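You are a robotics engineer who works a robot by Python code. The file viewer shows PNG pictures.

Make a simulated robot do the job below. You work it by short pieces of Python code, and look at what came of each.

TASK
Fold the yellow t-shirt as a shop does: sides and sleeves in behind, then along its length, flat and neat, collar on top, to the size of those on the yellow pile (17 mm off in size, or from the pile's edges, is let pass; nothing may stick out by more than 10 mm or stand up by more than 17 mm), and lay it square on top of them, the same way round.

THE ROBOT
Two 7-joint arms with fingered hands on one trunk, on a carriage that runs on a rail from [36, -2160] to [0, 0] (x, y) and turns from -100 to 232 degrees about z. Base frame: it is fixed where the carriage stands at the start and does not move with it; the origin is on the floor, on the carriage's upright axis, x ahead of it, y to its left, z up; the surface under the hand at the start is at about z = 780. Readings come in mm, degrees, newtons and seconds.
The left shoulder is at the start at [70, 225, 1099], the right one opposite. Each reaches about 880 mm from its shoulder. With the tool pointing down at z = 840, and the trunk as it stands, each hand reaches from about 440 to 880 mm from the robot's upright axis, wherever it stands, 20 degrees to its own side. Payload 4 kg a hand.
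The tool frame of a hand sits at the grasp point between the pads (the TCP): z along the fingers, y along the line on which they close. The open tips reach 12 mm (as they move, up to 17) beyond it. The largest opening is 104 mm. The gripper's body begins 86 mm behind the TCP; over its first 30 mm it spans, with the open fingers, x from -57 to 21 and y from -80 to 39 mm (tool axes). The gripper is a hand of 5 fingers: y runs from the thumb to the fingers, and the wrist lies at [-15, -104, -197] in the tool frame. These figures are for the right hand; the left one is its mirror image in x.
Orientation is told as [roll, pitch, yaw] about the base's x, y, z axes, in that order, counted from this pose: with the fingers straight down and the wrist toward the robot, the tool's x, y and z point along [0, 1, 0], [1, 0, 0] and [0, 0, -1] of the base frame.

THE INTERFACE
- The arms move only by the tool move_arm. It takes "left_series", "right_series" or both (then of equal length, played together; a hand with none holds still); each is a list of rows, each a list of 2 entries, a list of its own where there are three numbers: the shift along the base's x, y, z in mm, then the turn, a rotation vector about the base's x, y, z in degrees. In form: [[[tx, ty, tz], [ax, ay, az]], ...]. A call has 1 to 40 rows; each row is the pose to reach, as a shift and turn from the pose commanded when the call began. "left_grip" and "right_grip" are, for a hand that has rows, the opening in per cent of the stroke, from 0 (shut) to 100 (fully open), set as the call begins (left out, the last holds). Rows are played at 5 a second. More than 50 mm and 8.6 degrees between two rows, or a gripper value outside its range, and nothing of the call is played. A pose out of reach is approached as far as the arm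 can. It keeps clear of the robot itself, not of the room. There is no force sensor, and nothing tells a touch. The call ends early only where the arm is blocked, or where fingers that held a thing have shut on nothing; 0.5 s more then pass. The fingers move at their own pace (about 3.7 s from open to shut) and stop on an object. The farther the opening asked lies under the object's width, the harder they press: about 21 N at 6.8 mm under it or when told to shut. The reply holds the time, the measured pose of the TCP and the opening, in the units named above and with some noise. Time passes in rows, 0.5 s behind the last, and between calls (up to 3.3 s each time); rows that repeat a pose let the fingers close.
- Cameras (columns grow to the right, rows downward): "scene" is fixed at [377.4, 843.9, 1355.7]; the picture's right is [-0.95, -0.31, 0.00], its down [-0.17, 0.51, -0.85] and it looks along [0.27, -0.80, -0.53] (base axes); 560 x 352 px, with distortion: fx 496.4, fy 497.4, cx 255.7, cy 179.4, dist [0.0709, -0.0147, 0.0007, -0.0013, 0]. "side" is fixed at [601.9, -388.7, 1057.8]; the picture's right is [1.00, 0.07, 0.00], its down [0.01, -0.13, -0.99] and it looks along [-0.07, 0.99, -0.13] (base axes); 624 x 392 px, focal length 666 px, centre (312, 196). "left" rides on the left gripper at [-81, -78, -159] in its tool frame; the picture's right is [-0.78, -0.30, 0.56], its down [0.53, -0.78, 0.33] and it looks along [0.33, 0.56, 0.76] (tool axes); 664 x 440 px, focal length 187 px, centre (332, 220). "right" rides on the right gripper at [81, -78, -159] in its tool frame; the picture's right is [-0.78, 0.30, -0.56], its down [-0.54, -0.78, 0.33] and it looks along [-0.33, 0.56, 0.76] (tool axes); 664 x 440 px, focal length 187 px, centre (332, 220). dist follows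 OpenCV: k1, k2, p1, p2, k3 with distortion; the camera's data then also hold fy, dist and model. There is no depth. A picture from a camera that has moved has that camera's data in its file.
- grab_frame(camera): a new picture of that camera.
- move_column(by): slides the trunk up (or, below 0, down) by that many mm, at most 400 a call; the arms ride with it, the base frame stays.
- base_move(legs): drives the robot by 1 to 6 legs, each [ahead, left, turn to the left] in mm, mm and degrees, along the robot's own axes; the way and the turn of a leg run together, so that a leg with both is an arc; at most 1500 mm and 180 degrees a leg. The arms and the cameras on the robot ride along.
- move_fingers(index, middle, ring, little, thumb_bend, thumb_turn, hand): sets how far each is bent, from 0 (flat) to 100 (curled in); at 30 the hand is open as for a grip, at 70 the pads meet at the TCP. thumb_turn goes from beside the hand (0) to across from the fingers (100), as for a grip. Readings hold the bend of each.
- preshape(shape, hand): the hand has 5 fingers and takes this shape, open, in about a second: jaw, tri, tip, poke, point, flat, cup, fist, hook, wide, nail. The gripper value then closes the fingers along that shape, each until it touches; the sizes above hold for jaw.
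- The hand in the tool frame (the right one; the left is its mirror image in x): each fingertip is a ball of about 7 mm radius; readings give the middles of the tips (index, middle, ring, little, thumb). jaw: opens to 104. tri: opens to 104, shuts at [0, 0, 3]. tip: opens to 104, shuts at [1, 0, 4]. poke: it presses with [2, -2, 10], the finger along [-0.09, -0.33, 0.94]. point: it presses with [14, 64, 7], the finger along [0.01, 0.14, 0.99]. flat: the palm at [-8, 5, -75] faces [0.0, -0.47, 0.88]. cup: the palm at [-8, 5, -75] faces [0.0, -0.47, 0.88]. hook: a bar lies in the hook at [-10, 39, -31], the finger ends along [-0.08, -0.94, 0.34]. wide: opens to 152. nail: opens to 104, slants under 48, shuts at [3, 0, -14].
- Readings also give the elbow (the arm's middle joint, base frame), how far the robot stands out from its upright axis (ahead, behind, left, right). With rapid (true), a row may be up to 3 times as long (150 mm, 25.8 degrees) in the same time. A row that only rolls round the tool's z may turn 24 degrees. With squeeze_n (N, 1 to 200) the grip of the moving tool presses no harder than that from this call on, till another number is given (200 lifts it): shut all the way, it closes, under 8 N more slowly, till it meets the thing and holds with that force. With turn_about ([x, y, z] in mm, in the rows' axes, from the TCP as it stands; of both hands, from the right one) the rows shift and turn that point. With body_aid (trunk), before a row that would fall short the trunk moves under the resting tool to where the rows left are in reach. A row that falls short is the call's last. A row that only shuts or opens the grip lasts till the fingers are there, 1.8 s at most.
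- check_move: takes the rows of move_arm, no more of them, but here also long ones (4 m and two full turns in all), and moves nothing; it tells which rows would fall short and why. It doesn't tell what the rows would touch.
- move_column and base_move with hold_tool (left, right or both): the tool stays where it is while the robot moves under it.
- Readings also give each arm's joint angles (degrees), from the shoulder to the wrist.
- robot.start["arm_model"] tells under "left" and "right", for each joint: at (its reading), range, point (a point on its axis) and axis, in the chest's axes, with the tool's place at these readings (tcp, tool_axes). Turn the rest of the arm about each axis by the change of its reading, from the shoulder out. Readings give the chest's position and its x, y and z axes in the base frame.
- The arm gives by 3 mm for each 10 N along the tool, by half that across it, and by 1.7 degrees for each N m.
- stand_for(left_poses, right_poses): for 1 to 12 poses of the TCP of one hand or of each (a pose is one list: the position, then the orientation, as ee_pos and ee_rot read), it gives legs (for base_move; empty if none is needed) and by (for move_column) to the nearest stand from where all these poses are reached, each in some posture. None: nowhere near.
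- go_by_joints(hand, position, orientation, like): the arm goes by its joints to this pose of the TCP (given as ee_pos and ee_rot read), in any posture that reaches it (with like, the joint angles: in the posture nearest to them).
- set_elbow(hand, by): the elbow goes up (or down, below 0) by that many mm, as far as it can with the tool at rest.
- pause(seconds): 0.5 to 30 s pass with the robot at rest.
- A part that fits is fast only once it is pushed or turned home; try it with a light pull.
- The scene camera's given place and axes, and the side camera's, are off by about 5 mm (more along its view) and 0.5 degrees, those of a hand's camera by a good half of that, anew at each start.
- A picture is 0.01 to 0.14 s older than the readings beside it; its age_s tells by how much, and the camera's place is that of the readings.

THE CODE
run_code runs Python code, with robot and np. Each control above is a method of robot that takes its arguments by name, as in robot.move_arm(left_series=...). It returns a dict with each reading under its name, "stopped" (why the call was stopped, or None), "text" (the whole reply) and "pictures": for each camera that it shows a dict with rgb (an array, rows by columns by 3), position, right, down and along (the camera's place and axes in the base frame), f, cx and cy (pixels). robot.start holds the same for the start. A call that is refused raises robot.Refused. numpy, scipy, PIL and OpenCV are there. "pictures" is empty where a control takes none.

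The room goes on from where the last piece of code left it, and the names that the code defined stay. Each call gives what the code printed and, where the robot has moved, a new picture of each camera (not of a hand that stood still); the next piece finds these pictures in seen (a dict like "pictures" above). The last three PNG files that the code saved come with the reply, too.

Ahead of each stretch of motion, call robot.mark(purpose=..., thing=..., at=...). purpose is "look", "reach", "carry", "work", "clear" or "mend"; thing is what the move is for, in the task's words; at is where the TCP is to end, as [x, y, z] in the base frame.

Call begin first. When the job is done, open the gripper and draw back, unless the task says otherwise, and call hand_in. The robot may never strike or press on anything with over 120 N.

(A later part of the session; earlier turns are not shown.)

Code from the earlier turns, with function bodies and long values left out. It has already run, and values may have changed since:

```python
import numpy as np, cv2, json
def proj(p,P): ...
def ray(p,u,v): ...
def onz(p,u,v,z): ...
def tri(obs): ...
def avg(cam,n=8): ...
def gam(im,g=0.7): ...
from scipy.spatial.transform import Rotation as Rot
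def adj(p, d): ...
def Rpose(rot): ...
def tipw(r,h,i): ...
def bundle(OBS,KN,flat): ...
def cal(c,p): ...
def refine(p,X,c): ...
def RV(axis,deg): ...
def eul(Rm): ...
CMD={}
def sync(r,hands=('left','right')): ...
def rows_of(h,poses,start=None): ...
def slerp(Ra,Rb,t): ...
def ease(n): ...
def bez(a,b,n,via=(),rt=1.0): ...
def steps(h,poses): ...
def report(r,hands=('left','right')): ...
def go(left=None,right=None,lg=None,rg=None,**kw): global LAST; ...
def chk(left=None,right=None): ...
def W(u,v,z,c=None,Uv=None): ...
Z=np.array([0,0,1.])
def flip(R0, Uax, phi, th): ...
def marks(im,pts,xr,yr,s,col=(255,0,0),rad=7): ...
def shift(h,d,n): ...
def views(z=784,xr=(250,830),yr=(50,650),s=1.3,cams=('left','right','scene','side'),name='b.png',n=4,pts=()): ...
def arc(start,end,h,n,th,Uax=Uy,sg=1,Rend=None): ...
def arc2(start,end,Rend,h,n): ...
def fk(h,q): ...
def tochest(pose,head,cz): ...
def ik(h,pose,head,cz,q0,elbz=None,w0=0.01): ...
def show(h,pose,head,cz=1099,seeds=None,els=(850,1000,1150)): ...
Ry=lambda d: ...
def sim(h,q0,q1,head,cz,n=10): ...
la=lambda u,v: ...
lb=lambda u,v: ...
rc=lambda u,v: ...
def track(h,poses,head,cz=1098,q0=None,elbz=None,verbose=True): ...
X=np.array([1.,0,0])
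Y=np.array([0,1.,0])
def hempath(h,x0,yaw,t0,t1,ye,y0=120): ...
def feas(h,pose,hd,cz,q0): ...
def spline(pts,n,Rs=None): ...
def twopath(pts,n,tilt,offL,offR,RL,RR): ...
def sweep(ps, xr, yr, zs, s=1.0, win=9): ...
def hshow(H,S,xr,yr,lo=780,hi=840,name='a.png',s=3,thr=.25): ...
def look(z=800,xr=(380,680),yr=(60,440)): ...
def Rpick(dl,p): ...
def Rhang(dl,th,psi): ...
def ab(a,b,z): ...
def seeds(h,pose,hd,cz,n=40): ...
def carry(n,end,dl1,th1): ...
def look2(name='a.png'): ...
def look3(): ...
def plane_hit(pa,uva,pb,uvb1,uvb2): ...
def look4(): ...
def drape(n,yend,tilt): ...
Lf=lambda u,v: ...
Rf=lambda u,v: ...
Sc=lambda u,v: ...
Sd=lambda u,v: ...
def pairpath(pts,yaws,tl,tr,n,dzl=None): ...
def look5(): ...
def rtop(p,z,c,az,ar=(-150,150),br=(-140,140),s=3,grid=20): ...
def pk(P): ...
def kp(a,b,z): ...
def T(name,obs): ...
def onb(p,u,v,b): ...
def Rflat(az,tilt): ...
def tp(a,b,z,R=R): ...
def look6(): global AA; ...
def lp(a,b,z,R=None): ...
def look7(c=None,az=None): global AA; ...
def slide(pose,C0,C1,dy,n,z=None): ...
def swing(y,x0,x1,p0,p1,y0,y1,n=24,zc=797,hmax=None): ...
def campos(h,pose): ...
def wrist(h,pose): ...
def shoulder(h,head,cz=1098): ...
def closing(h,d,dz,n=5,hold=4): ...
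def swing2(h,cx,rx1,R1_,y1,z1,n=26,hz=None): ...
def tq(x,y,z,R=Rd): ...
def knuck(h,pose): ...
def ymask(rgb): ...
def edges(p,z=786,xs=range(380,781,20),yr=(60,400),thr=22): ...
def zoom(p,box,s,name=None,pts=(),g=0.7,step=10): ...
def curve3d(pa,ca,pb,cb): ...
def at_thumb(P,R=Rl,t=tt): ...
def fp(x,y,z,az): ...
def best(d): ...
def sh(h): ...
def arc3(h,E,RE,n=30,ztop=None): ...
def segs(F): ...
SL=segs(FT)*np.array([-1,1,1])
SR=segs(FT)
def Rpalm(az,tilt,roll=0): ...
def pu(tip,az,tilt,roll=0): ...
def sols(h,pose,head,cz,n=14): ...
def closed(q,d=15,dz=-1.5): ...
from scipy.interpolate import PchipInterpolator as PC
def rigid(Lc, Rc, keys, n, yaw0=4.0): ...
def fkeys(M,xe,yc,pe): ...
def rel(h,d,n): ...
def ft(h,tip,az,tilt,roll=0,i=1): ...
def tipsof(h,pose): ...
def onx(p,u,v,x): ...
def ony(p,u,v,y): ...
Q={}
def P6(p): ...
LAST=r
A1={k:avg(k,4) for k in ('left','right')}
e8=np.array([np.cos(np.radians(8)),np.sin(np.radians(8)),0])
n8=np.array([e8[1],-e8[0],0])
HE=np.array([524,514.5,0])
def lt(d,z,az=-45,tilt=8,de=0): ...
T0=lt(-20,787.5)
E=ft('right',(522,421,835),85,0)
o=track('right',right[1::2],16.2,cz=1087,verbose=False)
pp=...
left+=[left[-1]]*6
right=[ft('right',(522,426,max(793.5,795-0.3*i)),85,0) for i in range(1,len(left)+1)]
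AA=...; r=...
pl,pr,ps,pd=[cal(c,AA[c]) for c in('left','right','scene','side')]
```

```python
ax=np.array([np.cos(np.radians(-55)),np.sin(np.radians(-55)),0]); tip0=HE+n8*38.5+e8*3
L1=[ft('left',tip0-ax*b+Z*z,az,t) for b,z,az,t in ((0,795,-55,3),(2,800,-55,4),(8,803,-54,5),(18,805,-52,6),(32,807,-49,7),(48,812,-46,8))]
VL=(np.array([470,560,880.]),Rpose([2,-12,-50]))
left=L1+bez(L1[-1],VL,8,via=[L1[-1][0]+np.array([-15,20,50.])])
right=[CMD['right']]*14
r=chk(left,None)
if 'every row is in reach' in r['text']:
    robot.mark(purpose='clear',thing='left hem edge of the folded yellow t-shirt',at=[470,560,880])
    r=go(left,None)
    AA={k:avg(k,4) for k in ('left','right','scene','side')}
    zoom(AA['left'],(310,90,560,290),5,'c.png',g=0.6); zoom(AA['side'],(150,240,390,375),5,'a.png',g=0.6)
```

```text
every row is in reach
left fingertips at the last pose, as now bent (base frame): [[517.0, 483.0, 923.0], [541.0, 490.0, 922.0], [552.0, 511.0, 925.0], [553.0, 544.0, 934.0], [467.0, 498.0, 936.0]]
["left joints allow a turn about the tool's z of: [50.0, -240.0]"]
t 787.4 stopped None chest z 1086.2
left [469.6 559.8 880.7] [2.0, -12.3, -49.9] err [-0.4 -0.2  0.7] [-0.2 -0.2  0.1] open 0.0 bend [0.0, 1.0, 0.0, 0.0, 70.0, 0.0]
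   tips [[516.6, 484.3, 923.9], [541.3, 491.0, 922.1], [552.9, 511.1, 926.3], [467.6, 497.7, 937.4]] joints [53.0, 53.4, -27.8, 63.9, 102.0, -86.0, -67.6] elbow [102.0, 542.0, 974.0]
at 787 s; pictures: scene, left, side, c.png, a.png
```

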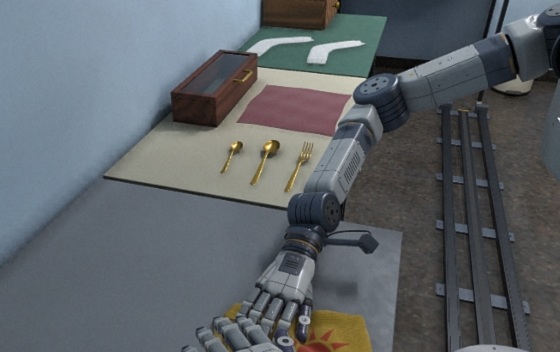

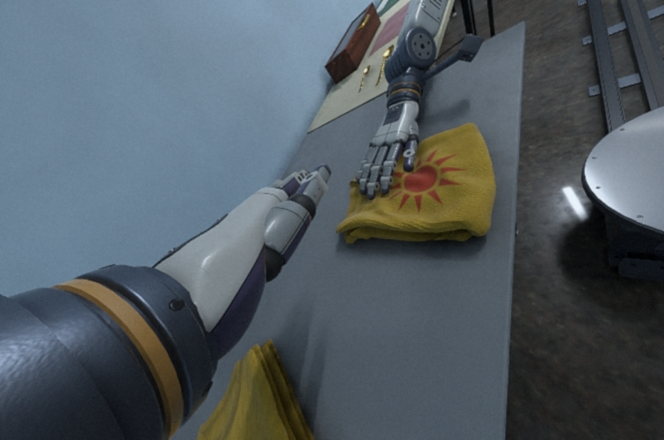

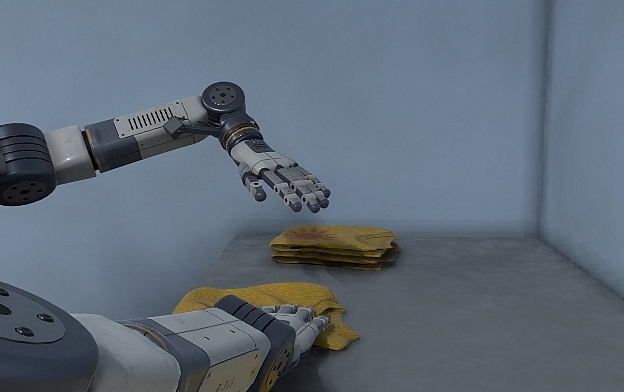

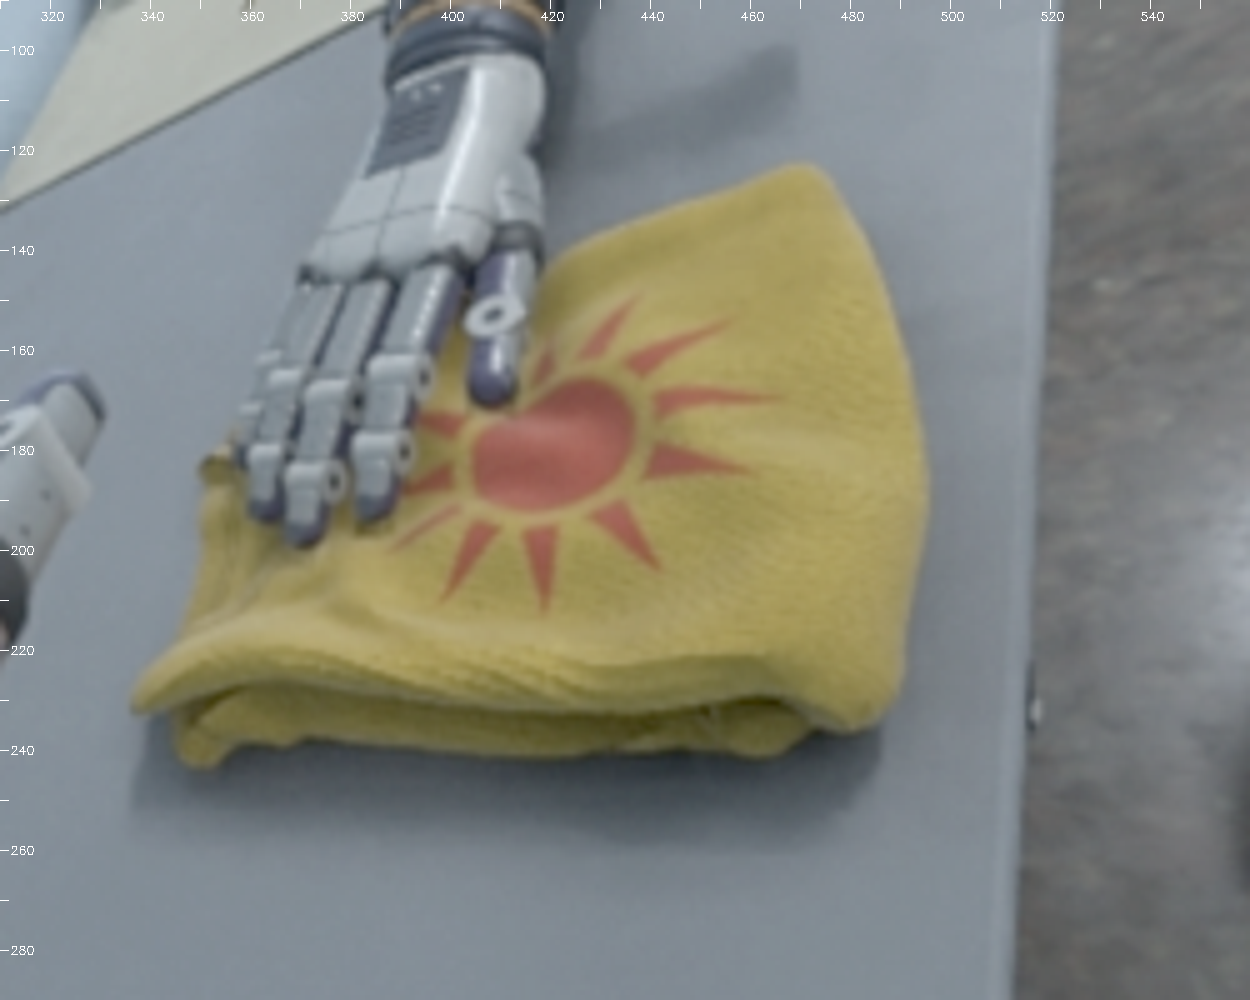

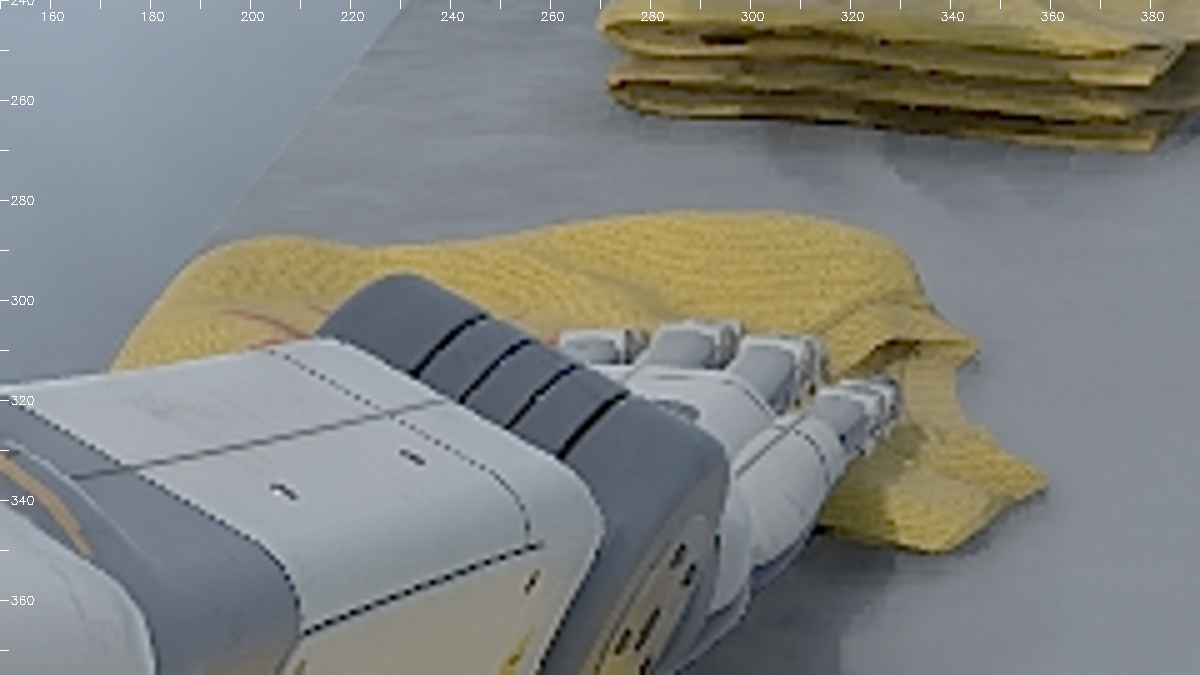

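```python
pl,pd=[cal(c,AA[c]) for c in('left','side')]
print('hem',[(RV(Z,-7)@onz(pl,*uv,786))[:2].round() for uv in [(350,244),(370,238),(410,241),(462,242),(482,236)]],'shoulder',tri([(pl,337,232),(pd,331,292)]))
E=ft('right',(531,488,842),82,0)
right=bez(CMD['right'],E,9,via=[CMD['right'][0]+np.array([0,0,55.]),E[0]+np.array([0,-10,14.])])+[ft('right',(531,y,z),82,0) for y,z in ((489,832),(489.5,822),(490,813),(490,806),(490,801),(490,797.5),(490,795),(490,793.5))]
print(tipsof('right',right[-1]))
r=chk(None,right)
if 'every row is in reach' in r['text']:
    robot.mark(purpose='work',thing='folded yellow t-shirt (press it flat)',at=[float(v) for v in right[-1][0].round()])
    r=go(None,right)
    AA={k:avg(k,4) for k in ('left','right','scene','side')}
    zoom(AA['left'],(310,90,560,290),5,'c.png',g=0.6); zoom(AA['side'],(150,240,390,375),5,'a.png',g=0.6)
```

```text
hem [array([599., 444.]), array([563., 433.]), array([500., 438.]), array([442., 439.]), array([424., 432.])] shoulder (array([562.3211499 , 501.27748533, 803.2249703 ]), [array([0.2, 0. ]), array([ 0.2, -0.1])])
[[505.8 482.8 795. ]
 [531.  490.  793.5]
 [551.3 477.3 795.1]
 [567.8 448.9 795.7]
 [470.4 440.6 794.7]]
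every row is in reach
right fingertips at the last pose, as now bent (base frame): [[505.0, 481.0, 795.0], [530.0, 490.0, 795.0], [550.0, 477.0, 795.0], [569.0, 450.0, 796.0], [475.0, 442.0, 797.0]]
["right joints allow a turn about the tool's z of: [0.0, 0.0]"]
t 791.3 stopped None chest z 1086.8
right [507.  408.9 730.8] [0.3, -28.2, 81.9] err [-0.7 -0.1  3.7] [-0.3  0.3  0. ] open 96.0 bend [1.0, 0.0, 1.0, 0.0, 70.0, 0.0]
   tips [[505.6, 482.0, 798.6], [530.2, 490.8, 797.8], [550.0, 477.7, 797.7], [470.5, 441.9, 799.8]] joints [62.4, -3.5, -87.4, 54.7, 87.1, -13.7, -23.9] elbow [407.0, -74.0, 931.0]
at 791 s; pictures: scene, right, side, c.png, a.png
```

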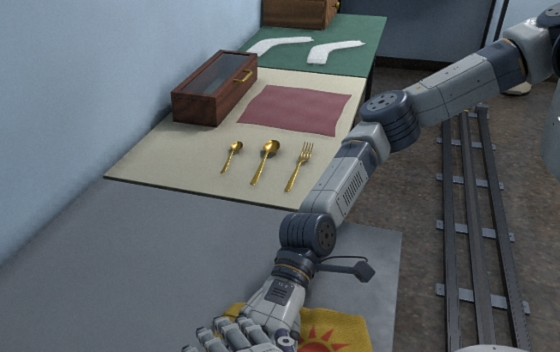

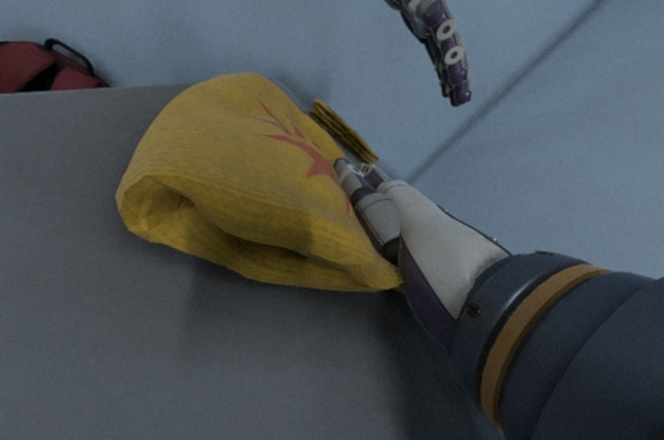

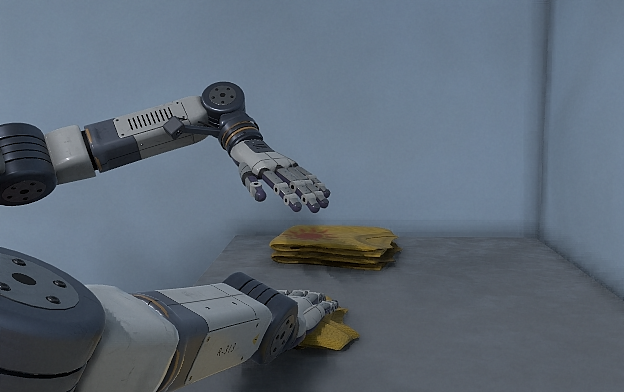

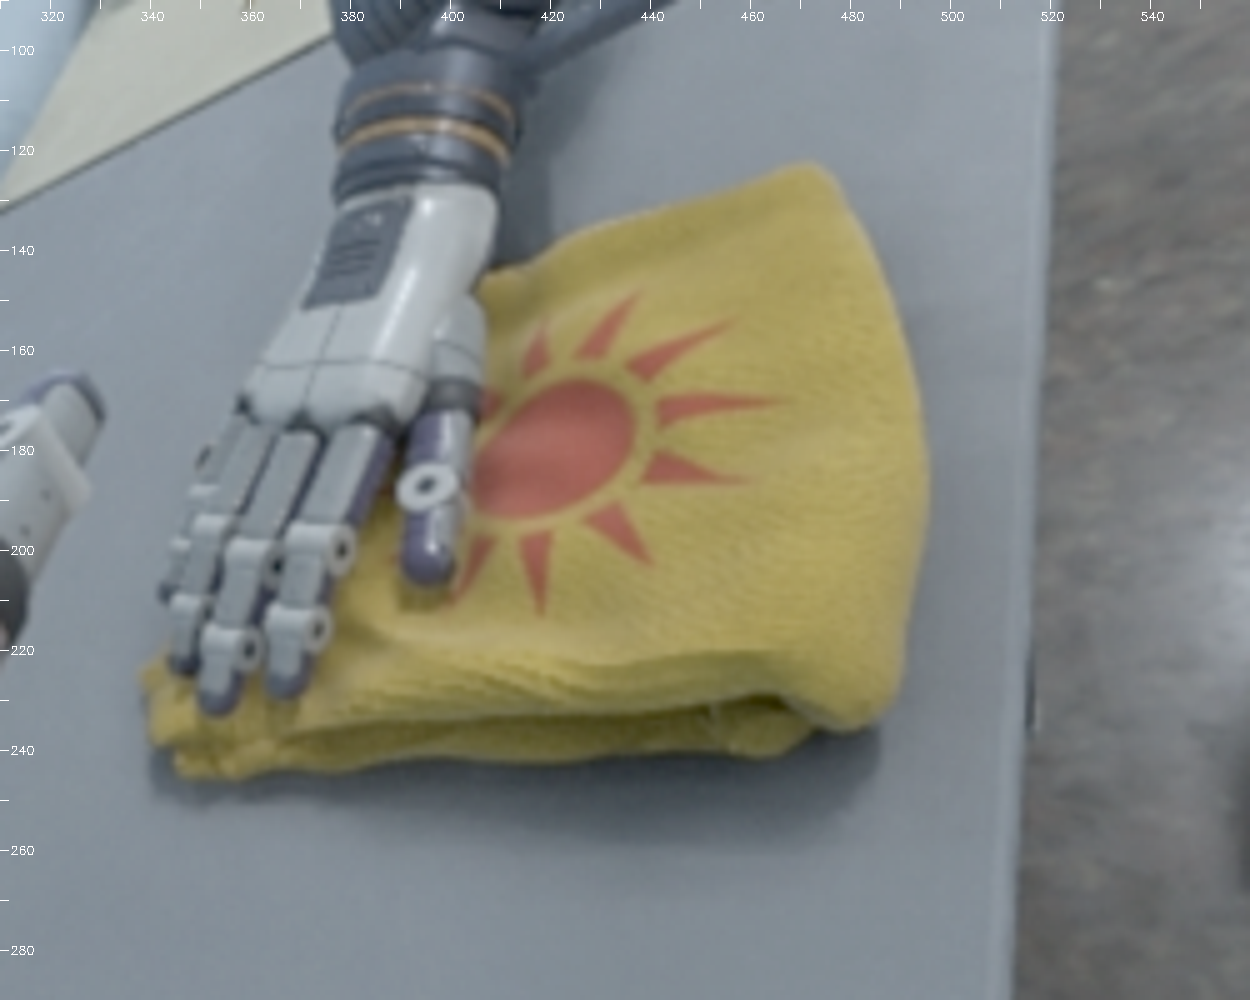

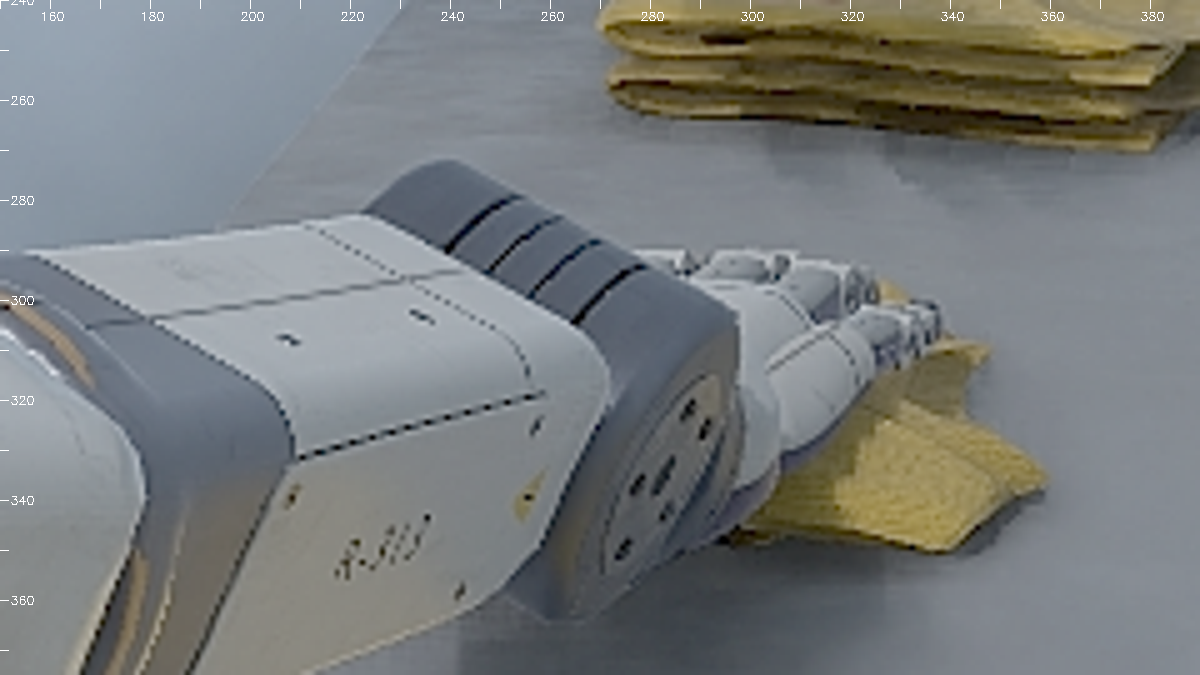

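```python
pl=cal('left',AA['left'])
print('hem',[(RV(Z,-7)@onz(pl,*uv,785))[:2].round() for uv in [(346,245),(360,246),(380,244),(410,242),(462,242),(482,236)]],'top',[(RV(Z,-7)@onz(pl,*uv,z))[:2].round() for uv,z in [((341,239),790),((380,236),796),((420,233),800)]])
print('table edge',[onz(pl,*uv,781).round() for uv in [(519,100),(514,200),(510,280)]],[onz(pl,*uv,781).round() for uv in [(521.5,100),(516.5,200),(512.5,280)]])
def hp(tip,az,tilt,roll): return ft('left',tip,az,tilt,roll)
def kp(keys,n,h='left'):
    K=np.array(keys,float); f=PC(K[:,0],K[:,1:])
    return [ft(h,v[:3],*v[3:6]) for v in f(np.linspace(K[0,0],K[-1,0],n+1)[1:])]
p0=CMD['left']; M0=p0[1]@Rflat(0,0).T; a0=Rot.from_matrix(M0).as_euler('ZYX',degrees=True); t0=tipsof('left',p0)[1]; print(t0,a0)
keys=[[0,*t0,*a0],[10,440,520,930,-25,10,-55],[20,325,470,850,0,0,-125],[27,300,435,760,12,-8,-168],[32,325,425,722,15,-5,-180]]
left=kp(keys,32)
o=track('left',left[1::3]+[left[-1]],16.2,cz=1087)
print([round(np.linalg.norm(campos('left',p)[:2])) for p in left[::3]],[campos('left',p).round().tolist() for p in left[::6]])
r=chk(left,None)
qe=o[-1][0]
seq=[hp((430,425,725),15,0,-180),hp((335,425,725),15,0,-180),hp((330,425,770),15,0,-180),hp((320,440,850),15,0,-180),hp((330,520,900),14,0,-180),hp((380,640,915),12,3,-180),hp((470,750,915),9,8,-180),hp(ab(440,899,900),6.5,12,-180),hp(ab(480,899,880),6.5,15,-180),hp(ab(450,899,840),6.5,28,-180),hp(ab(420,899,835),6.5,42,-180),hp(ab(330,899,835),6.5,50,-180),hp(ab(290,899,850),6.5,50,-180)]
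print('heading 16'); track('left',seq,16.2,cz=1087,q0=qe)
print('heading 0'); o=track('left',seq,[16,16,16,16,0,0,0,0,0,0,0,0,0],cz=1087,q0=qe)
```

```text
hem [array([608., 445.]), array([578., 446.]), array([544., 442.]), array([500., 439.]), array([442., 438.]), array([424., 431.])] top [array([618., 436.]), array([539., 435.]), array([483., 433.])]
table edge [array([350., 273., 781.]), array([346., 433., 781.]), array([344., 520., 781.])] [array([347., 274., 781.]), array([344., 433., 781.]), array([343., 520., 781.])]
[542.  491.5 920.3] [-49.00493502  16.48301074   2.04015366]
0 [438 556 886] hd 16 [ 49  58 -26  68 106 -86 -55] err 0.0 marg 29 5 el [ 73 550 976]
1 [394 540 895] hd 16 [ 38  65 -22  76 117 -81 -38] err 0.0 marg 33 5 el [ 21 559 982]
2 [357 517 907] hd 16 [ 22  76 -18  84 134 -71 -26] err 0.0 marg 29 4 el [ -38  565 1010]
3 [325 493 921] hd 16 [-11  69  17  93 136 -69  -8] err 0.0 marg 28 4 el [-88 542 970]
4 [292 463 924] hd 16 [-29  56  33 103 138 -63   7] err 0.0 marg 25 4 el [-144  494  922]
5 [262 437 914] hd 16 [-38  42  35 111 144 -56  14] err 0.0 marg 19 4 el [-194  424  884]
6 [242 422 898] hd 16 [-41  28  31 114 151 -52  16] err 0.0 marg 12 4 el [-216  349  853]
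7 [226 417 867] hd 16 [-40  15  25 110 159 -55  16] err 0.0 marg 5 4 el [-209  274  824]
8 [212 414 826] hd 16 [-37   5  22 103 164 -61  19] err 0.0 marg 0 4 el [-186  217  805]
9 [214 413 798] hd 16 [-34  -1  22  99 164 -62  24] err 0.0 marg 0 4 el [-165  185  796]
10 [236 413 781] hd 16 [-32  -4  20  97 164 -58  25] err 0.0 marg 0 4 el [-150  175  789]
11 [236 413 781] hd 16 [-32  -4  20  97 164 -58  25] err 0.0 marg 0 4 el [-150  175  789]
[670, 654, 643, 634, 620, 597, 570, 542, 507, 482, 466] [[324.0, 587.0, 1025.0], [271.0, 583.0, 1061.0], [202.0, 586.0, 1046.0], [108.0, 560.0, 929.0], [63.0, 503.0, 756.0], [78.0, 460.0, 670.0]]
left hand would fall short: row 29, 30, 31, 32 (row 29: joint 4 at its end (1 is at the shoulder); short by 3.0 mm and 149.0 degrees; another posture of the arm reaches the last pose; with body_aid the robot looks for a place from which the rows are in reach)
left fingertips at the last pose, as now bent (base frame): [[308.0, 445.0, 720.0], [325.0, 426.0, 721.0], [322.0, 402.0, 720.0], [303.0, 374.0, 717.0], [258.0, 461.0, 715.0]]
heading 16
0 [346 415 791] hd 16 [-21  -4  15  97 159 -41  25] err 0.0 marg 5 4 el [-90 192 763]
1 [251 415 791] hd 16 [-34  -3  19 103 162 -49  27] err 0.0 marg 1 4 el [-159  175  795]
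2 [246 415 836] hd 16 [-38  -3  19 113 162 -43  30] err 0.0 marg 1 4 el [-178  173  806]
3 [236 430 916] hd 16 [-42   1  22 128 164 -31  35] err 0.0 marg 0 4 el [-206  191  823]
4 [246 511 966] hd 16 [-36  14  32 127 164 -24  50] err 0.0 marg 0 4 el [-195  273  814]
5 [299 635 986] hd 16 [-25  34  34 108 164 -22  63] err 0.0 marg 0 4 el [-147  399  829]
6 [396 750 992] hd 16 [  1  51  17  77 163 -29  71] err 0.0 marg 1 4 el [-48 500 879]
7 [499 828 982] hd 16 [ 50  46  -6  25 144 -52  72] err 0.0 marg 19 4 el [122 524 950]
8 [543 823 966] hd 16 [ 64  41 -11   7 140 -54  66] err 4.8 marg 4 3 el [174 515 990]
9 [534 830 938] hd 16 [ 58  46 -19  19 133 -48  83] err 0.0 marg 16 3 el [142 526 975]
10 [529 837 940] hd 16 [ 60  53 -33  28 120 -45 106] err 0.0 marg 26 3 el [117 543 994]
11 [455 852 942] hd 16 [ 52  66 -36  42 120 -47 117] err 0.0 marg 40 3 el [  41  565 1007]
12 [416 858 957] hd 16 [ 45  73 -34  48 126 -48 117] err 0.0 marg 38 4 el [   3  570 1020]
heading 0
0 [346 415 791] hd 16 [-21  -4  15  98 159 -41  25] err 0.0 marg 4 4 el [-90 192 763]
1 [251 415 791] hd 16 [-34  -3  19 103 162 -49  27] err 0.0 marg 1 4 el [-159  175  795]
2 [246 415 836] hd 16 [-38  -3  19 113 162 -43  30] err 0.0 marg 1 4 el [-178  173  807]
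3 [236 430 916] hd 16 [-42   1  22 128 164 -31  35] err 0.0 marg 0 4 el [-205  191  823]
4 [246 511 966] hd 0 [-45  -2  53 127 164 -34  57] err 0.0 marg 0 4 el [-162  230  838]
5 [299 635 986] hd 0 [-40  21  59 109 164 -30  68] err 0.0 marg 0 4 el [-121  365  842]
6 [396 750 992] hd 0 [-29  46  52  80 164 -34  73] err 0.0 marg 0 4 el [-30 480 884]
7 [499 828 982] hd 0 [ 10  61  24  39 155 -49  74] err 0.0 marg 9 4 el [117 525 933]
8 [543 823 966] hd 0 [ 25  59  14  30 149 -50  74] err 0.0 marg 14 4 el [159 520 942]
9 [534 830 938] hd 0 [ 15  65   9  37 146 -44  86] err 0.0 marg 17 4 el [125 535 956]
10 [529 837 940] hd 0 [ 10  75  -1  42 142 -41 104] err 0.0 marg 22 4 el [ 105  554 1004]
11 [455 852 942] hd 0 [-22  74  39  48 123 -50 116] err 0.0 marg 40 4 el [  53  555 1005]
12 [416 858 957] hd 0 [-31  71  54  51 117 -55 118] err 0.0 marg 34 0 el [ 29 551 997]
at 791 s; pictures: scene, side
```

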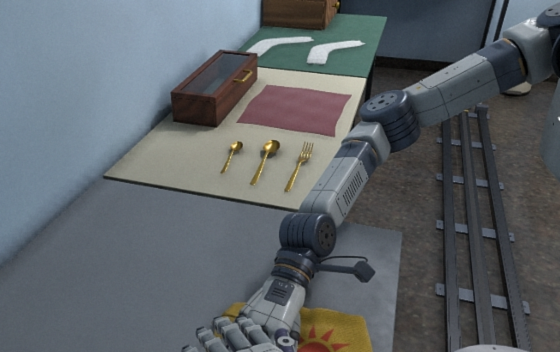

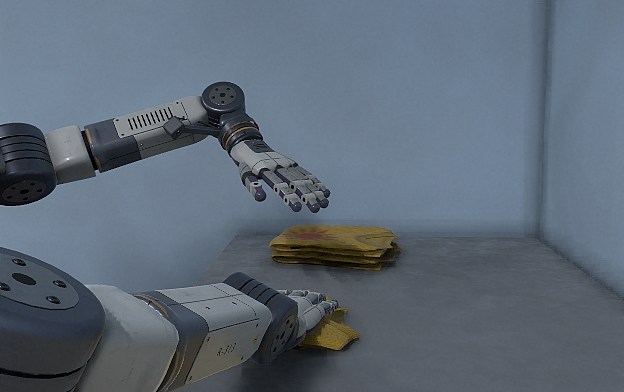

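```python
def fkw(h,q,head=16.2,cz=1087):
    a,b,pts,_=fk(h,np.array(q,float)); Rz=RV(Z,head)
    return (Rz@a+Z*cz,Rz@b),Rz@pts[3]+Z*cz
tgt=hp((322,425,725),15,-3,-180)
for ez in (960,900,860):
    q,e,el=ik('left',tgt,16.2,1087,np.array([-41,52,-26,91,-109,-91,-24.]),elbz=ez); print(q.round(),e,el.round())
q4,e,el=ik('left',tgt,16.2,1087,np.array([-41,52,-26,91,-109,-91,-24.]),elbz=900)
q0=np.array(LAST['left_joint angles'] if 'left_joint angles' in LAST else None)
KQ=np.array([q0,[18,58,-22,78,80,-55,-55],[-8,58,-20,85,0,-35,-35],[-28,52,-20,92,-85,-55,-25],q4])
f=PC(np.arange(5),KQ)
for t in np.linspace(0,4,17):
    p,el=fkw('left',f(t)); print(round(t,2),f(t).round().astype(int),'tip',tipsof('left',p)[1].round(),'wr',wrist('left',p).round(),'el',el.round(),Rot.from_matrix(p[1]@Rflat(0,0).T).as_euler('ZYX',degrees=True).round())
```

```text
[   8.   60.  -85.  101. -102.  -99.  -40.] 0.028827756194407764 [-49. 518. 904.]
[ -16.   55.  -53.  101. -113.  -86.  -36.] 0.008230008672593632 [-114.  483.  885.]
[ -30.   45.  -29.  101. -126.  -73.  -29.] 0.0019156578911785876 [-164.  430.  864.]
0.0 [ 53  54 -28  64 102 -86 -68] tip [541. 493. 921.] wr [ 382.  676. 1051.] el [101. 542. 975.] [-49.  16.   2.]
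0.25 [ 43  55 -26  68 100 -77 -65] tip [539. 506. 861.] wr [365. 667. 998.] el [ 73. 541. 953.] [-42.  18.   2.]
0.5 [ 34  57 -24  72  95 -69 -62] tip [528. 524. 796.] wr [344. 657. 951.] el [ 46. 539. 937.] [-36.  22.   3.]
0.75 [ 26  58 -23  75  88 -62 -59] tip [508. 544. 733.] wr [322. 644. 908.] el [ 20. 535. 925.] [-29.  28.   7.]
1.0 [ 18  58 -22  78  80 -55 -55] tip [481. 559. 673.] wr [299. 629. 867.] el [ -3. 530. 915.] [-23.  33.  12.]
1.25 [ 11  58 -21  80  67 -48 -50] tip [449. 586. 618.] wr [274. 614. 828.] el [-24. 524. 907.] [-15.  39.  23.]
1.5 [  4  58 -21  82  46 -42 -45] tip [413. 626. 578.] wr [247. 599. 795.] el [-44. 518. 903.] [-3. 44. 43.]
1.75 [ -2  58 -20  83  22 -37 -39] tip [381. 658. 557.] wr [219. 585. 767.] el [-64. 512. 900.] [ 7. 46. 68.]
2.0 [ -8  58 -20  85   0 -35 -35] tip [351. 672. 545.] wr [191. 569. 742.] el [-82. 507. 900.] [15. 47. 91.]
2.25 [-14  57 -20  87 -23 -37 -32] tip [316. 676. 532.] wr [158. 545. 715.] el [-102.  498.  898.] [ 25.  47. 116.]
2.5 [-21  55 -20  88 -47 -42 -28] tip [287. 670. 532.] wr [121. 515. 687.] el [-124.  484.  893.] [ 33.  43. 140.]
2.75 [-26  53 -20  90 -70 -48 -26] tip [280. 651. 557.] wr [ 90. 486. 669.] el [-142.  471.  890.] [ 35.  35. 157.]
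3.0 [-28  52 -20  92 -85 -55 -25] tip [294. 631. 603.] wr [ 81. 470. 666.] el [-150.  465.  889.] [ 34.  25. 166.]
3.25 [-27  52 -23  94 -95 -61 -26] tip [315. 599. 646.] wr [ 83. 452. 666.] el [-148.  466.  888.] [ 30.  16. 172.]
3.5 [ -25   53  -30   96 -105  -69  -28] tip [327. 537. 674.] wr [ 79. 420. 659.] el [-143.  468.  886.] [ 24.   9. 177.]
3.75 [ -22   54  -41   98 -111  -77  -31] tip [329. 471. 698.] wr [ 72. 383. 654.] el [-131.  474.  885.] [ 18.   3. 179.]
4.0 [ -16   55  -53  101 -113  -86  -36] tip [322. 425. 725.] wr [ 66. 353. 654.] el [-114.  483.  885.] [  15.   -3. -180.]
at 791 s; pictures: none, as the robot has not moved
```

```python
WL=np.array([15.,-104,-197])
def wp(w,az,tilt,roll):
    R=RV(Z,az)@RV(Y,tilt)@RV(X,roll)@Rflat(0,0); return (np.array(w,float)-R@WL,R)
def kw(keys,n):
    K=np.array(keys,float); f=PC(K[:,0],K[:,1:])
    return [wp(v[:3],*v[3:6]) for v in f(np.linspace(K[0,0],K[-1,0],n+1)[1:])]
w0=wrist('left',CMD['left']); tgt=hp((322,425,725),15,-3,180); w4=wrist('left',tgt)
keys=[[0,*w0,*a0],[8,200,640,1040,-25,32,28],[15,70,560,950,5,45,75],[22,40,470,800,25,38,128],[29,50,390,690,20,14,166],[34,*w4,15,-3,180]]
left=kw(keys,34)
def steps(h,L):
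    P=[CMD[h]]+list(L); return max(np.linalg.norm(a[0]-b[0]) for a,b in zip(P,P[1:])).round(1),round(max(np.degrees(Rot.from_matrix(a[1]@b[1].T).magnitude()) for a,b in zip(P,P[1:])),1)
print(steps('left',left))
o=track('left',left,16.2,cz=1087,verbose=False)
for p,(q,e,el) in list(zip(left,o))[1::3]+[(left[-1],o[-1])]: print(q.round().astype(int),round(e,1),'tip',tipsof('left',p)[1].round(),'cam',campos('left',p).round(),'el',el.round())
r=chk(left,None)
seq=[hp((430,425,725),15,0,180),hp((335,425,725),15,0,180),hp((330,425,770),15,0,180),hp((320,440,850),15,0,180),hp((330,520,900),14,0,180),hp((380,640,915),12,3,180),hp((470,750,915),9,8,180),hp(ab(440,899,900),6.5,12,180),hp(ab(450,899,840),6.5,28,180),hp(ab(420,899,835),6.5,42,180),hp(ab(330,899,835),6.5,50,180),hp(ab(290,899,850),6.5,50,180)]
o2=track('left',seq,16.2,cz=1087,q0=o[-1][0])
r=chk(left[1::2]+seq,None)
```

```text
(np.float64(29.2), np.float64(7.3))
[ 43  62 -25  75 103 -80 -65] 0.0 tip [504. 512. 903.] cam [ 290.  585. 1007.] el [ 44. 556. 979.]
[ 24  79 -20  89 106 -63 -66] 0.0 tip [449. 544. 878.] cam [228. 578. 987.] el [ -43.  568. 1028.]
[ 18 102 -37 101 117 -36 -72] 0.0 tip [392. 577. 854.] cam [169. 572. 964.] el [ -91.  557. 1146.]
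[  6 118 -47 112 104  -8 -62] 0.0 tip [320. 610. 812.] cam [103. 565. 923.] el [ -83.  529. 1236.]
[ 47 113 -85 120  31 -23 -18] 0.0 tip [253. 628. 760.] cam [ 42. 555. 869.] el [-165.  520. 1168.]
[  62  111 -108  123   -7  -35   -3] 0.0 tip [231. 632. 722.] cam [ 16. 547. 814.] el [-177.  520. 1130.]
[  63  102 -123  121  -35  -55    7] 0.0 tip [223. 627. 681.] cam [  2. 541. 755.] el [-139.  544. 1101.]
[  57   88 -131  117  -48  -75    4] 0.0 tip [240. 598. 654.] cam [  7. 533. 714.] el [ -75.  566. 1061.]
[  51   74 -133  112  -59  -95   -7] 0.0 tip [276. 551. 657.] cam [ 31. 518. 688.] el [ -15.  567. 1009.]
[  47   64 -134  106  -69 -109  -21] 0.0 tip [302. 500. 678.] cam [ 53. 496. 677.] el [ 26. 553. 965.]
[  42   58 -130  102  -81 -115  -34] 0.0 tip [316. 454. 703.] cam [ 70. 471. 675.] el [ 41. 538. 935.]
[  36   57 -123  101  -91 -115  -42] 0.0 tip [322. 425. 725.] cam [ 80. 456. 677.] el [ 33. 530. 919.]
every row is in reach
left fingertips at the last pose, as now bent (base frame): [[305.0, 445.0, 724.0], [322.0, 426.0, 724.0], [319.0, 402.0, 723.0], [300.0, 374.0, 721.0], [254.0, 460.0, 720.0]]
0 [346 415 791] hd 16 [  45   52 -118   97  -80 -102  -41] err 0.0 marg 12 5 el [ 77 524 922]
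1 [251 415 791] hd 16 [  38   58 -122  103  -88 -111  -43] err 0.0 marg 3 5 el [ 34 535 928]
2 [246 415 836] hd 16 [  42   64 -123  113  -91 -108  -46] err 0.0 marg 6 5 el [ 16 551 959]
3 [236 430 916] hd 16 [  47   79 -122  128  -94 -100  -48] err 0.0 marg 15 5 el [ -38  568 1023]
4 [246 511 966] hd 16 [  52   95 -114  127  -92  -85  -31] err 0.0 marg 17 3 el [-106  558 1089]
5 [299 635 986] hd 16 [  58   98 -104  108  -91  -66   -8] err 0.0 marg 36 3 el [-113  555 1096]
6 [396 750 992] hd 16 [  67   84 -100   77 -104  -50   17] err 0.0 marg 47 2 el [ -41  572 1062]
7 [499 828 982] hd 16 [  72   55 -110   25 -117  -56   50] err 0.0 marg 23 3 el [ 119  549 1017]
8 [534 830 938] hd 16 [  76   51 -121   19 -127  -48   65] err 0.0 marg 16 3 el [ 145  538 1020]
9 [529 837 940] hd 16 [  89   55 -136   28 -141  -42   79] err 0.0 marg 10 2 el [ 129  552 1071]
10 [455 852 942] hd 16 [ 106   65 -147   42 -156  -40   86] err 0.0 marg 0 2 el [  64  570 1111]
11 [416 858 957] hd 16 [ 112   72 -147   46 -164  -41   88] err 3.0 marg 0 4 el [  25  574 1115]
every row is in reach
left fingertips at the last pose, as now bent (base frame): [[409.0, 869.0, 858.0], [419.0, 847.0, 849.0], [415.0, 824.0, 856.0], [400.0, 800.0, 875.0], [376.0, 893.0, 891.0]]
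at 791 s; pictures: scene, side
```

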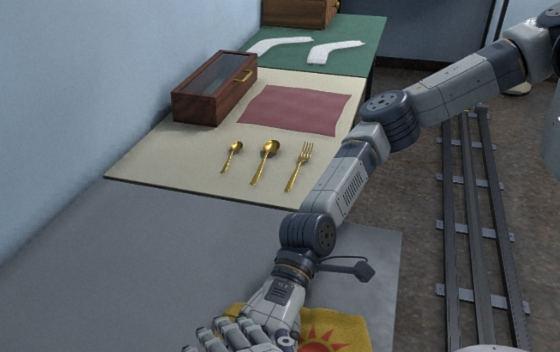

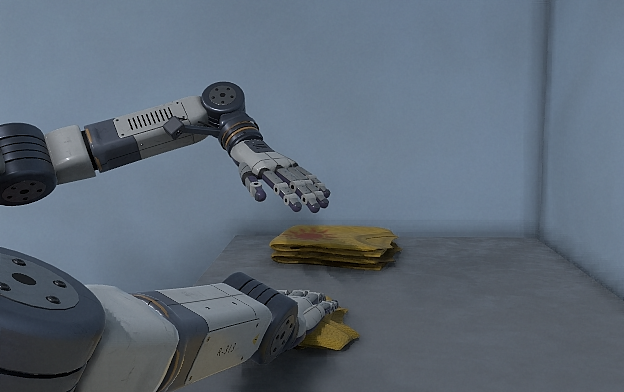

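```python
def P8(a,b,z): return e8*a-n8*b+Z*z
def lt2(b,z,az,tilt=7,a=601): return ft('left',P8(a,b,z),az,tilt)
S0=lt2(452,787.7,-44)
left=bez(CMD['left'],S0,13,via=[S0[0]+np.array([-5,5,70.])],rt=0.8)
EA=ft('right',P8(590,358,822),84,0)
right=bez(CMD['right'],EA,8,via=[CMD['right'][0]+np.array([0,0,45.]),EA[0]+np.array([0,0,22.])])+[ft('right',P8(590,358,z),84,0) for z in (811,803,798,795.5,794.5)]
left+=[lt2(b,787.7,az) for b,az in ((447,-45),(442,-46),(437,-47),(432,-48),(427,-49),(423,-50),(420,-50),(419,-50))]
right+=[right[-1]]*8
print(tipsof('left',left[-1]),tipsof('right',right[-1]),np.linalg.norm(wrist('left',S0)-shoulder('left',16.2,1087)))
print(round(min(np.linalg.norm((a[0]+SL@a[1].T)[:,None]-(b[0]+SR@b[1].T)[None],axis=2).min() for a,b in zip(left,right))))
r=chk(left,right)
if 'every row is in reach' in r['text']:
    robot.mark(purpose='mend',thing='left hem corner of the folded yellow t-shirt',at=[float(v) for v in left[-1][0].round()])
    r=go(left,right)
    AA={k:avg(k,3) for k in ('left','right','side')}
    zoom(AA['left'],(260,70,480,240),6,'c.png',g=0.55); zoom(AA['side'],(150,240,390,375),5,'a.png',g=0.6)
```

```text
[[511.8 491.1 790.5]
 [536.8 498.6 787.7]
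 [547.5 519.9 790.4]
 [546.7 552.5 794.2]
 [459.7 507.9 795.9]] [[509.5 428.6 796. ]
 [534.4 436.6 794.5]
 [555.2 424.7 796.1]
 [572.7 396.9 796.7]
 [475.6 385.2 795.7]] 625.0343890811762
59
every row is in reach
left fingertips at the last pose, as now bent (base frame): [[512.0, 491.0, 789.0], [536.0, 497.0, 788.0], [547.0, 519.0, 790.0], [548.0, 552.0, 794.0], [461.0, 507.0, 797.0]]
right fingertips at the last pose, as now bent (base frame): [[509.0, 427.0, 796.0], [533.0, 437.0, 796.0], [554.0, 425.0, 796.0], [574.0, 398.0, 797.0], [476.0, 386.0, 797.0]]
["left joints allow a turn about the tool's z of: [20.0, -230.0]", "right joints allow a turn about the tool's z of: [0.0, 0.0]"]
t 796.0 stopped None chest z 1087.7
left [468.8 560.4 732.1] [0.0, -21.6, -49.9] err [-0.6 -0.2  0.1] [-0.1 -0.1  0.1] open 0.0 bend [0.0, 1.0, 0.0, 0.0, 70.0, 0.0]
   tips [[511.1, 491.8, 789.4], [536.0, 498.0, 788.6], [547.5, 518.5, 790.7], [461.4, 507.3, 796.9]] joints [43.0, 44.0, -22.8, 43.4, 106.2, -82.7, -91.2] elbow [118.0, 508.0, 917.0]
right [513.  355.2 730.7] [0.1, -28.8, 83.9] err [-1.   0.3  2.6] [ 0.3  0.1 -0.1] open 96.0 bend [1.0, 0.0, 1.0, 0.0, 32.0, 1.0]
   tips [[508.9, 427.5, 799.2], [533.2, 437.1, 798.7], [553.4, 424.7, 798.5], [475.2, 386.3, 799.9]] joints [62.1, 6.6, -88.1, 65.8, 90.8, -13.4, -27.8] elbow [424.0, -131.0, 929.0]
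at 796 s; pictures: scene, right, left, side, c.png, a.png
```

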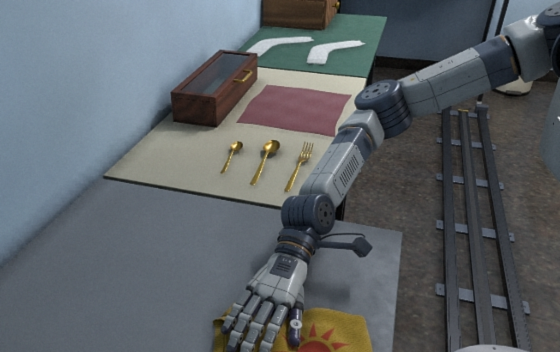

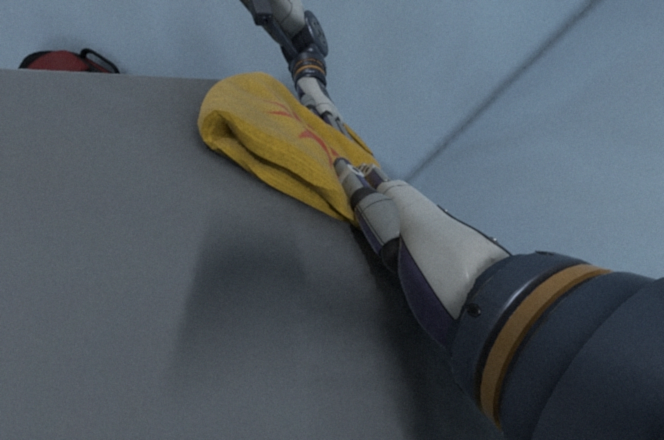

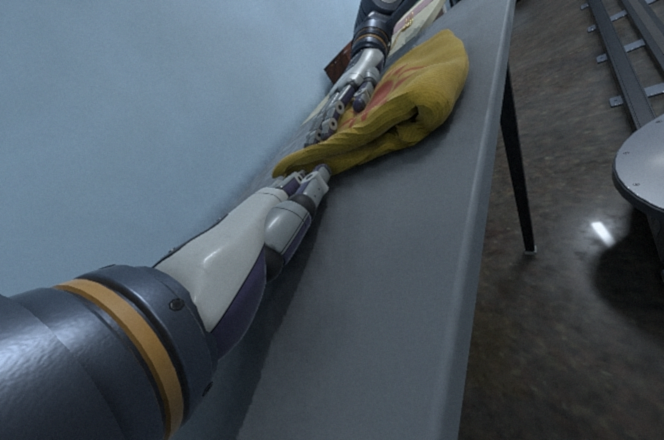

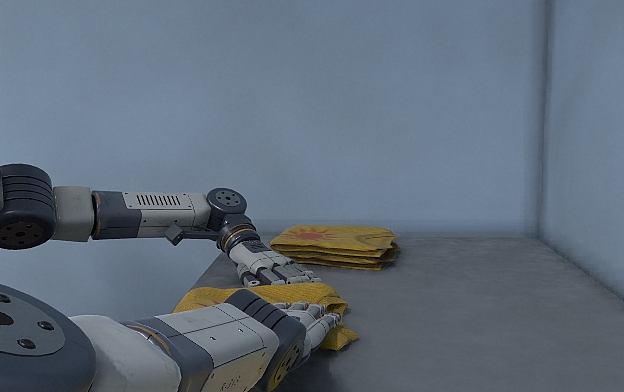

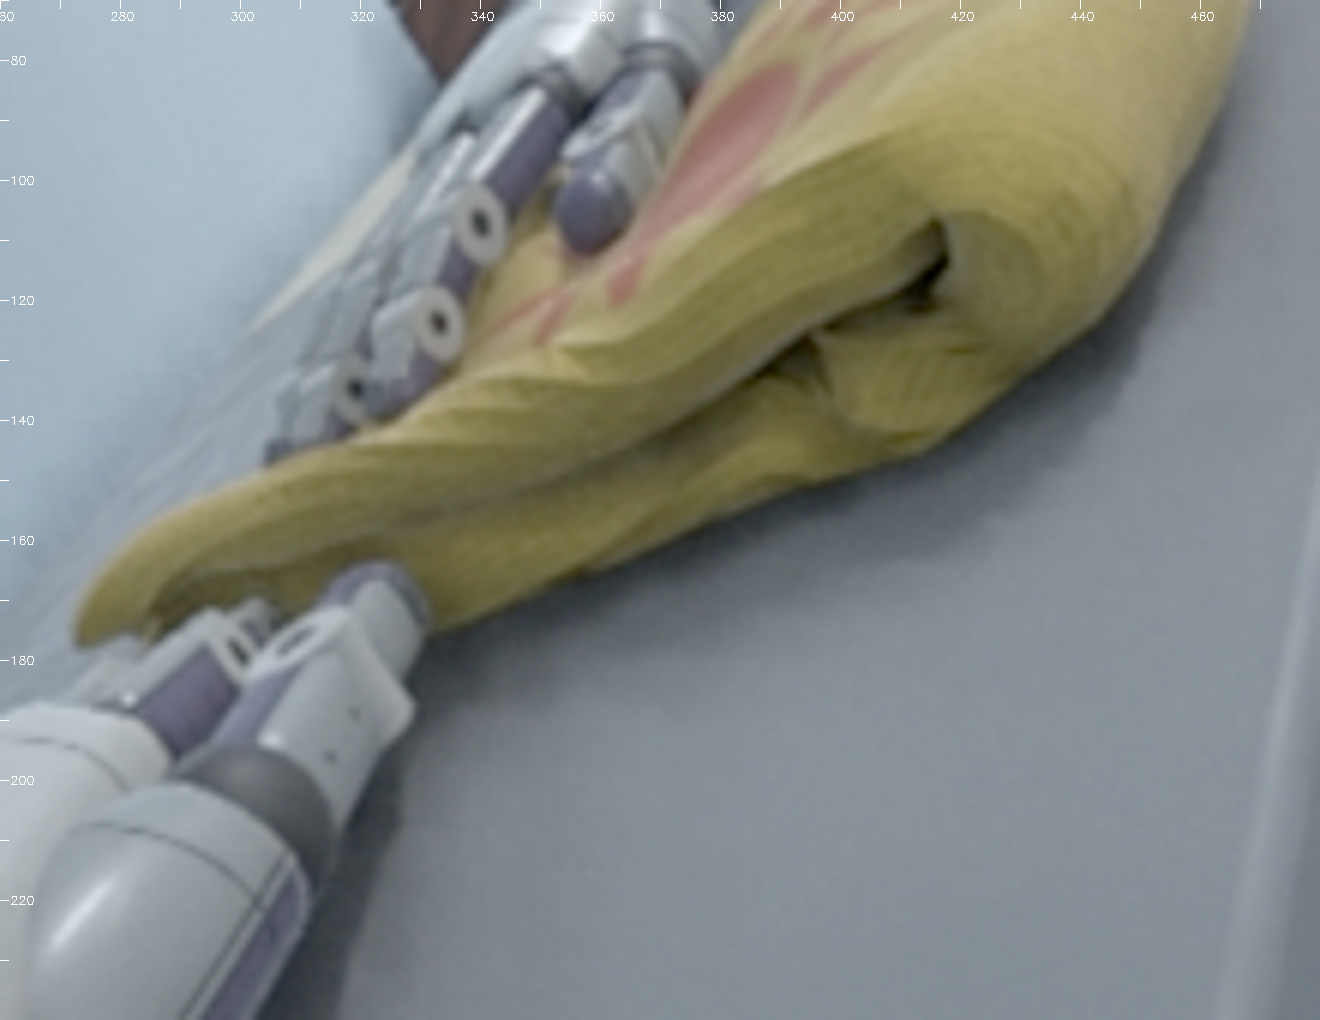

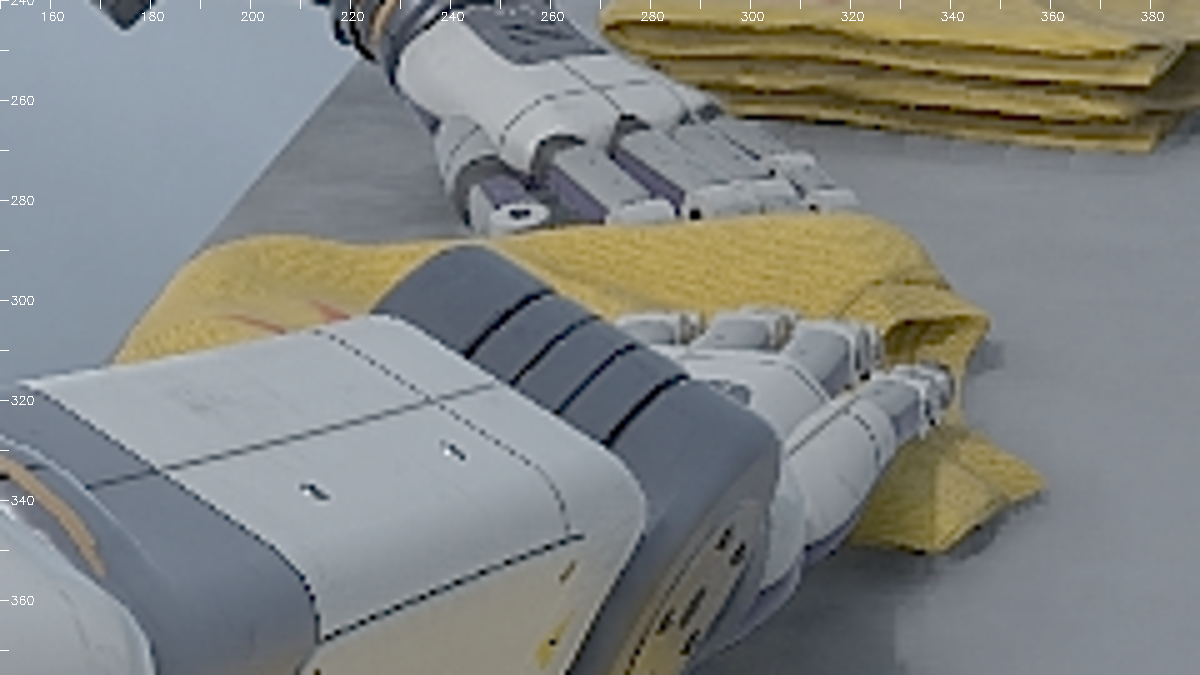

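```python
E=ft('right',P8(594,405,840),82,1)
right=bez(CMD['right'],E,8,via=[CMD['right'][0]+np.array([0,0,50.]),E[0]+np.array([0,-8,12.])])+[ft('right',P8(594,b,z),82,1) for b,z in ((405,830),(404,821),(402,813),(400,806),(398,801),(397,797.5),(396.5,795),(396.5,793.5))]
print(round(min(np.linalg.norm((CMD['left'][0]+SL@CMD['left'][1].T)[:,None]-(b[0]+SR@b[1].T)[None],axis=2).min() for b in right)),tipsof('right',right[-1]))
r=chk(None,right)
if 'every row is in reach' in r['text']:
    r=go(None,right); r=robot.pause(seconds=6); LAST=r; report(r)
    AA={k:avg(k,3) for k in ('left','right','side')}
    zoom(AA['left'],(260,70,480,240),6,'c.png',g=0.55)
```

```text
24 [[507.8 468.2 795.2]
 [533.  475.3 793.5]
 [553.4 462.7 795.2]
 [569.9 434.3 796.3]
 [472.5 426.  795.7]]
every row is in reach
right fingertips at the last pose, as now bent (base frame): [[507.0, 467.0, 795.0], [532.0, 476.0, 795.0], [552.0, 463.0, 795.0], [571.0, 436.0, 796.0], [473.0, 426.0, 797.0]]
["right joints allow a turn about the tool's z of: [0.0, 0.0]"]
t 800.0 stopped None chest z 1087.9
right [509.2 393.8 731.5] [0.2, -27.4, 81.8] err [-0.4  0.6  2.9] [-0.1  0.2 -0.1] open 0.0 bend [0.0, 0.0, 1.0, 0.0, 32.0, 0.0]
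   tips [[507.6, 469.1, 797.2], [531.3, 477.4, 798.6], [552.4, 463.4, 797.4], [472.2, 428.2, 799.2]] joints [64.4, -0.7, -91.1, 58.5, 84.5, -12.5, -17.3] elbow [417.0, -89.0, 941.0]
t 806.1 stopped None chest z 1087.9
left [468.9 560.6 732.1] [0.0, -21.6, -49.9] err [-0.5 -0.   0.1] [-0.1 -0.1  0.1] open 96.0 bend [0.0, 1.0, 0.0, 0.0, 70.0, 0.0]
   tips [[511.2, 491.5, 790.6], [536.1, 498.2, 788.6], [547.6, 518.7, 790.7], [461.5, 507.5, 796.9]] joints [43.0, 44.0, -22.8, 43.4, 106.2, -82.6, -91.2] elbow [118.0, 508.0, 918.0]
right [509.5 393.5 731.7] [0.4, -27.4, 81.7] err [-0.1  0.3  3.1] [-0.   0.4 -0.1] open 0.0 bend [0.0, 0.0, 1.0, 0.0, 73.0, 0.0]
   tips [[509.0, 467.3, 798.0], [533.1, 476.6, 797.0], [552.9, 463.1, 797.5], [479.8, 426.7, 800.7]] joints [64.4, -0.6, -91.0, 58.5, 84.9, -12.6, -17.8] elbow [418.0, -89.0, 941.0]
at 807 s; pictures: scene, right, side, c.png
```

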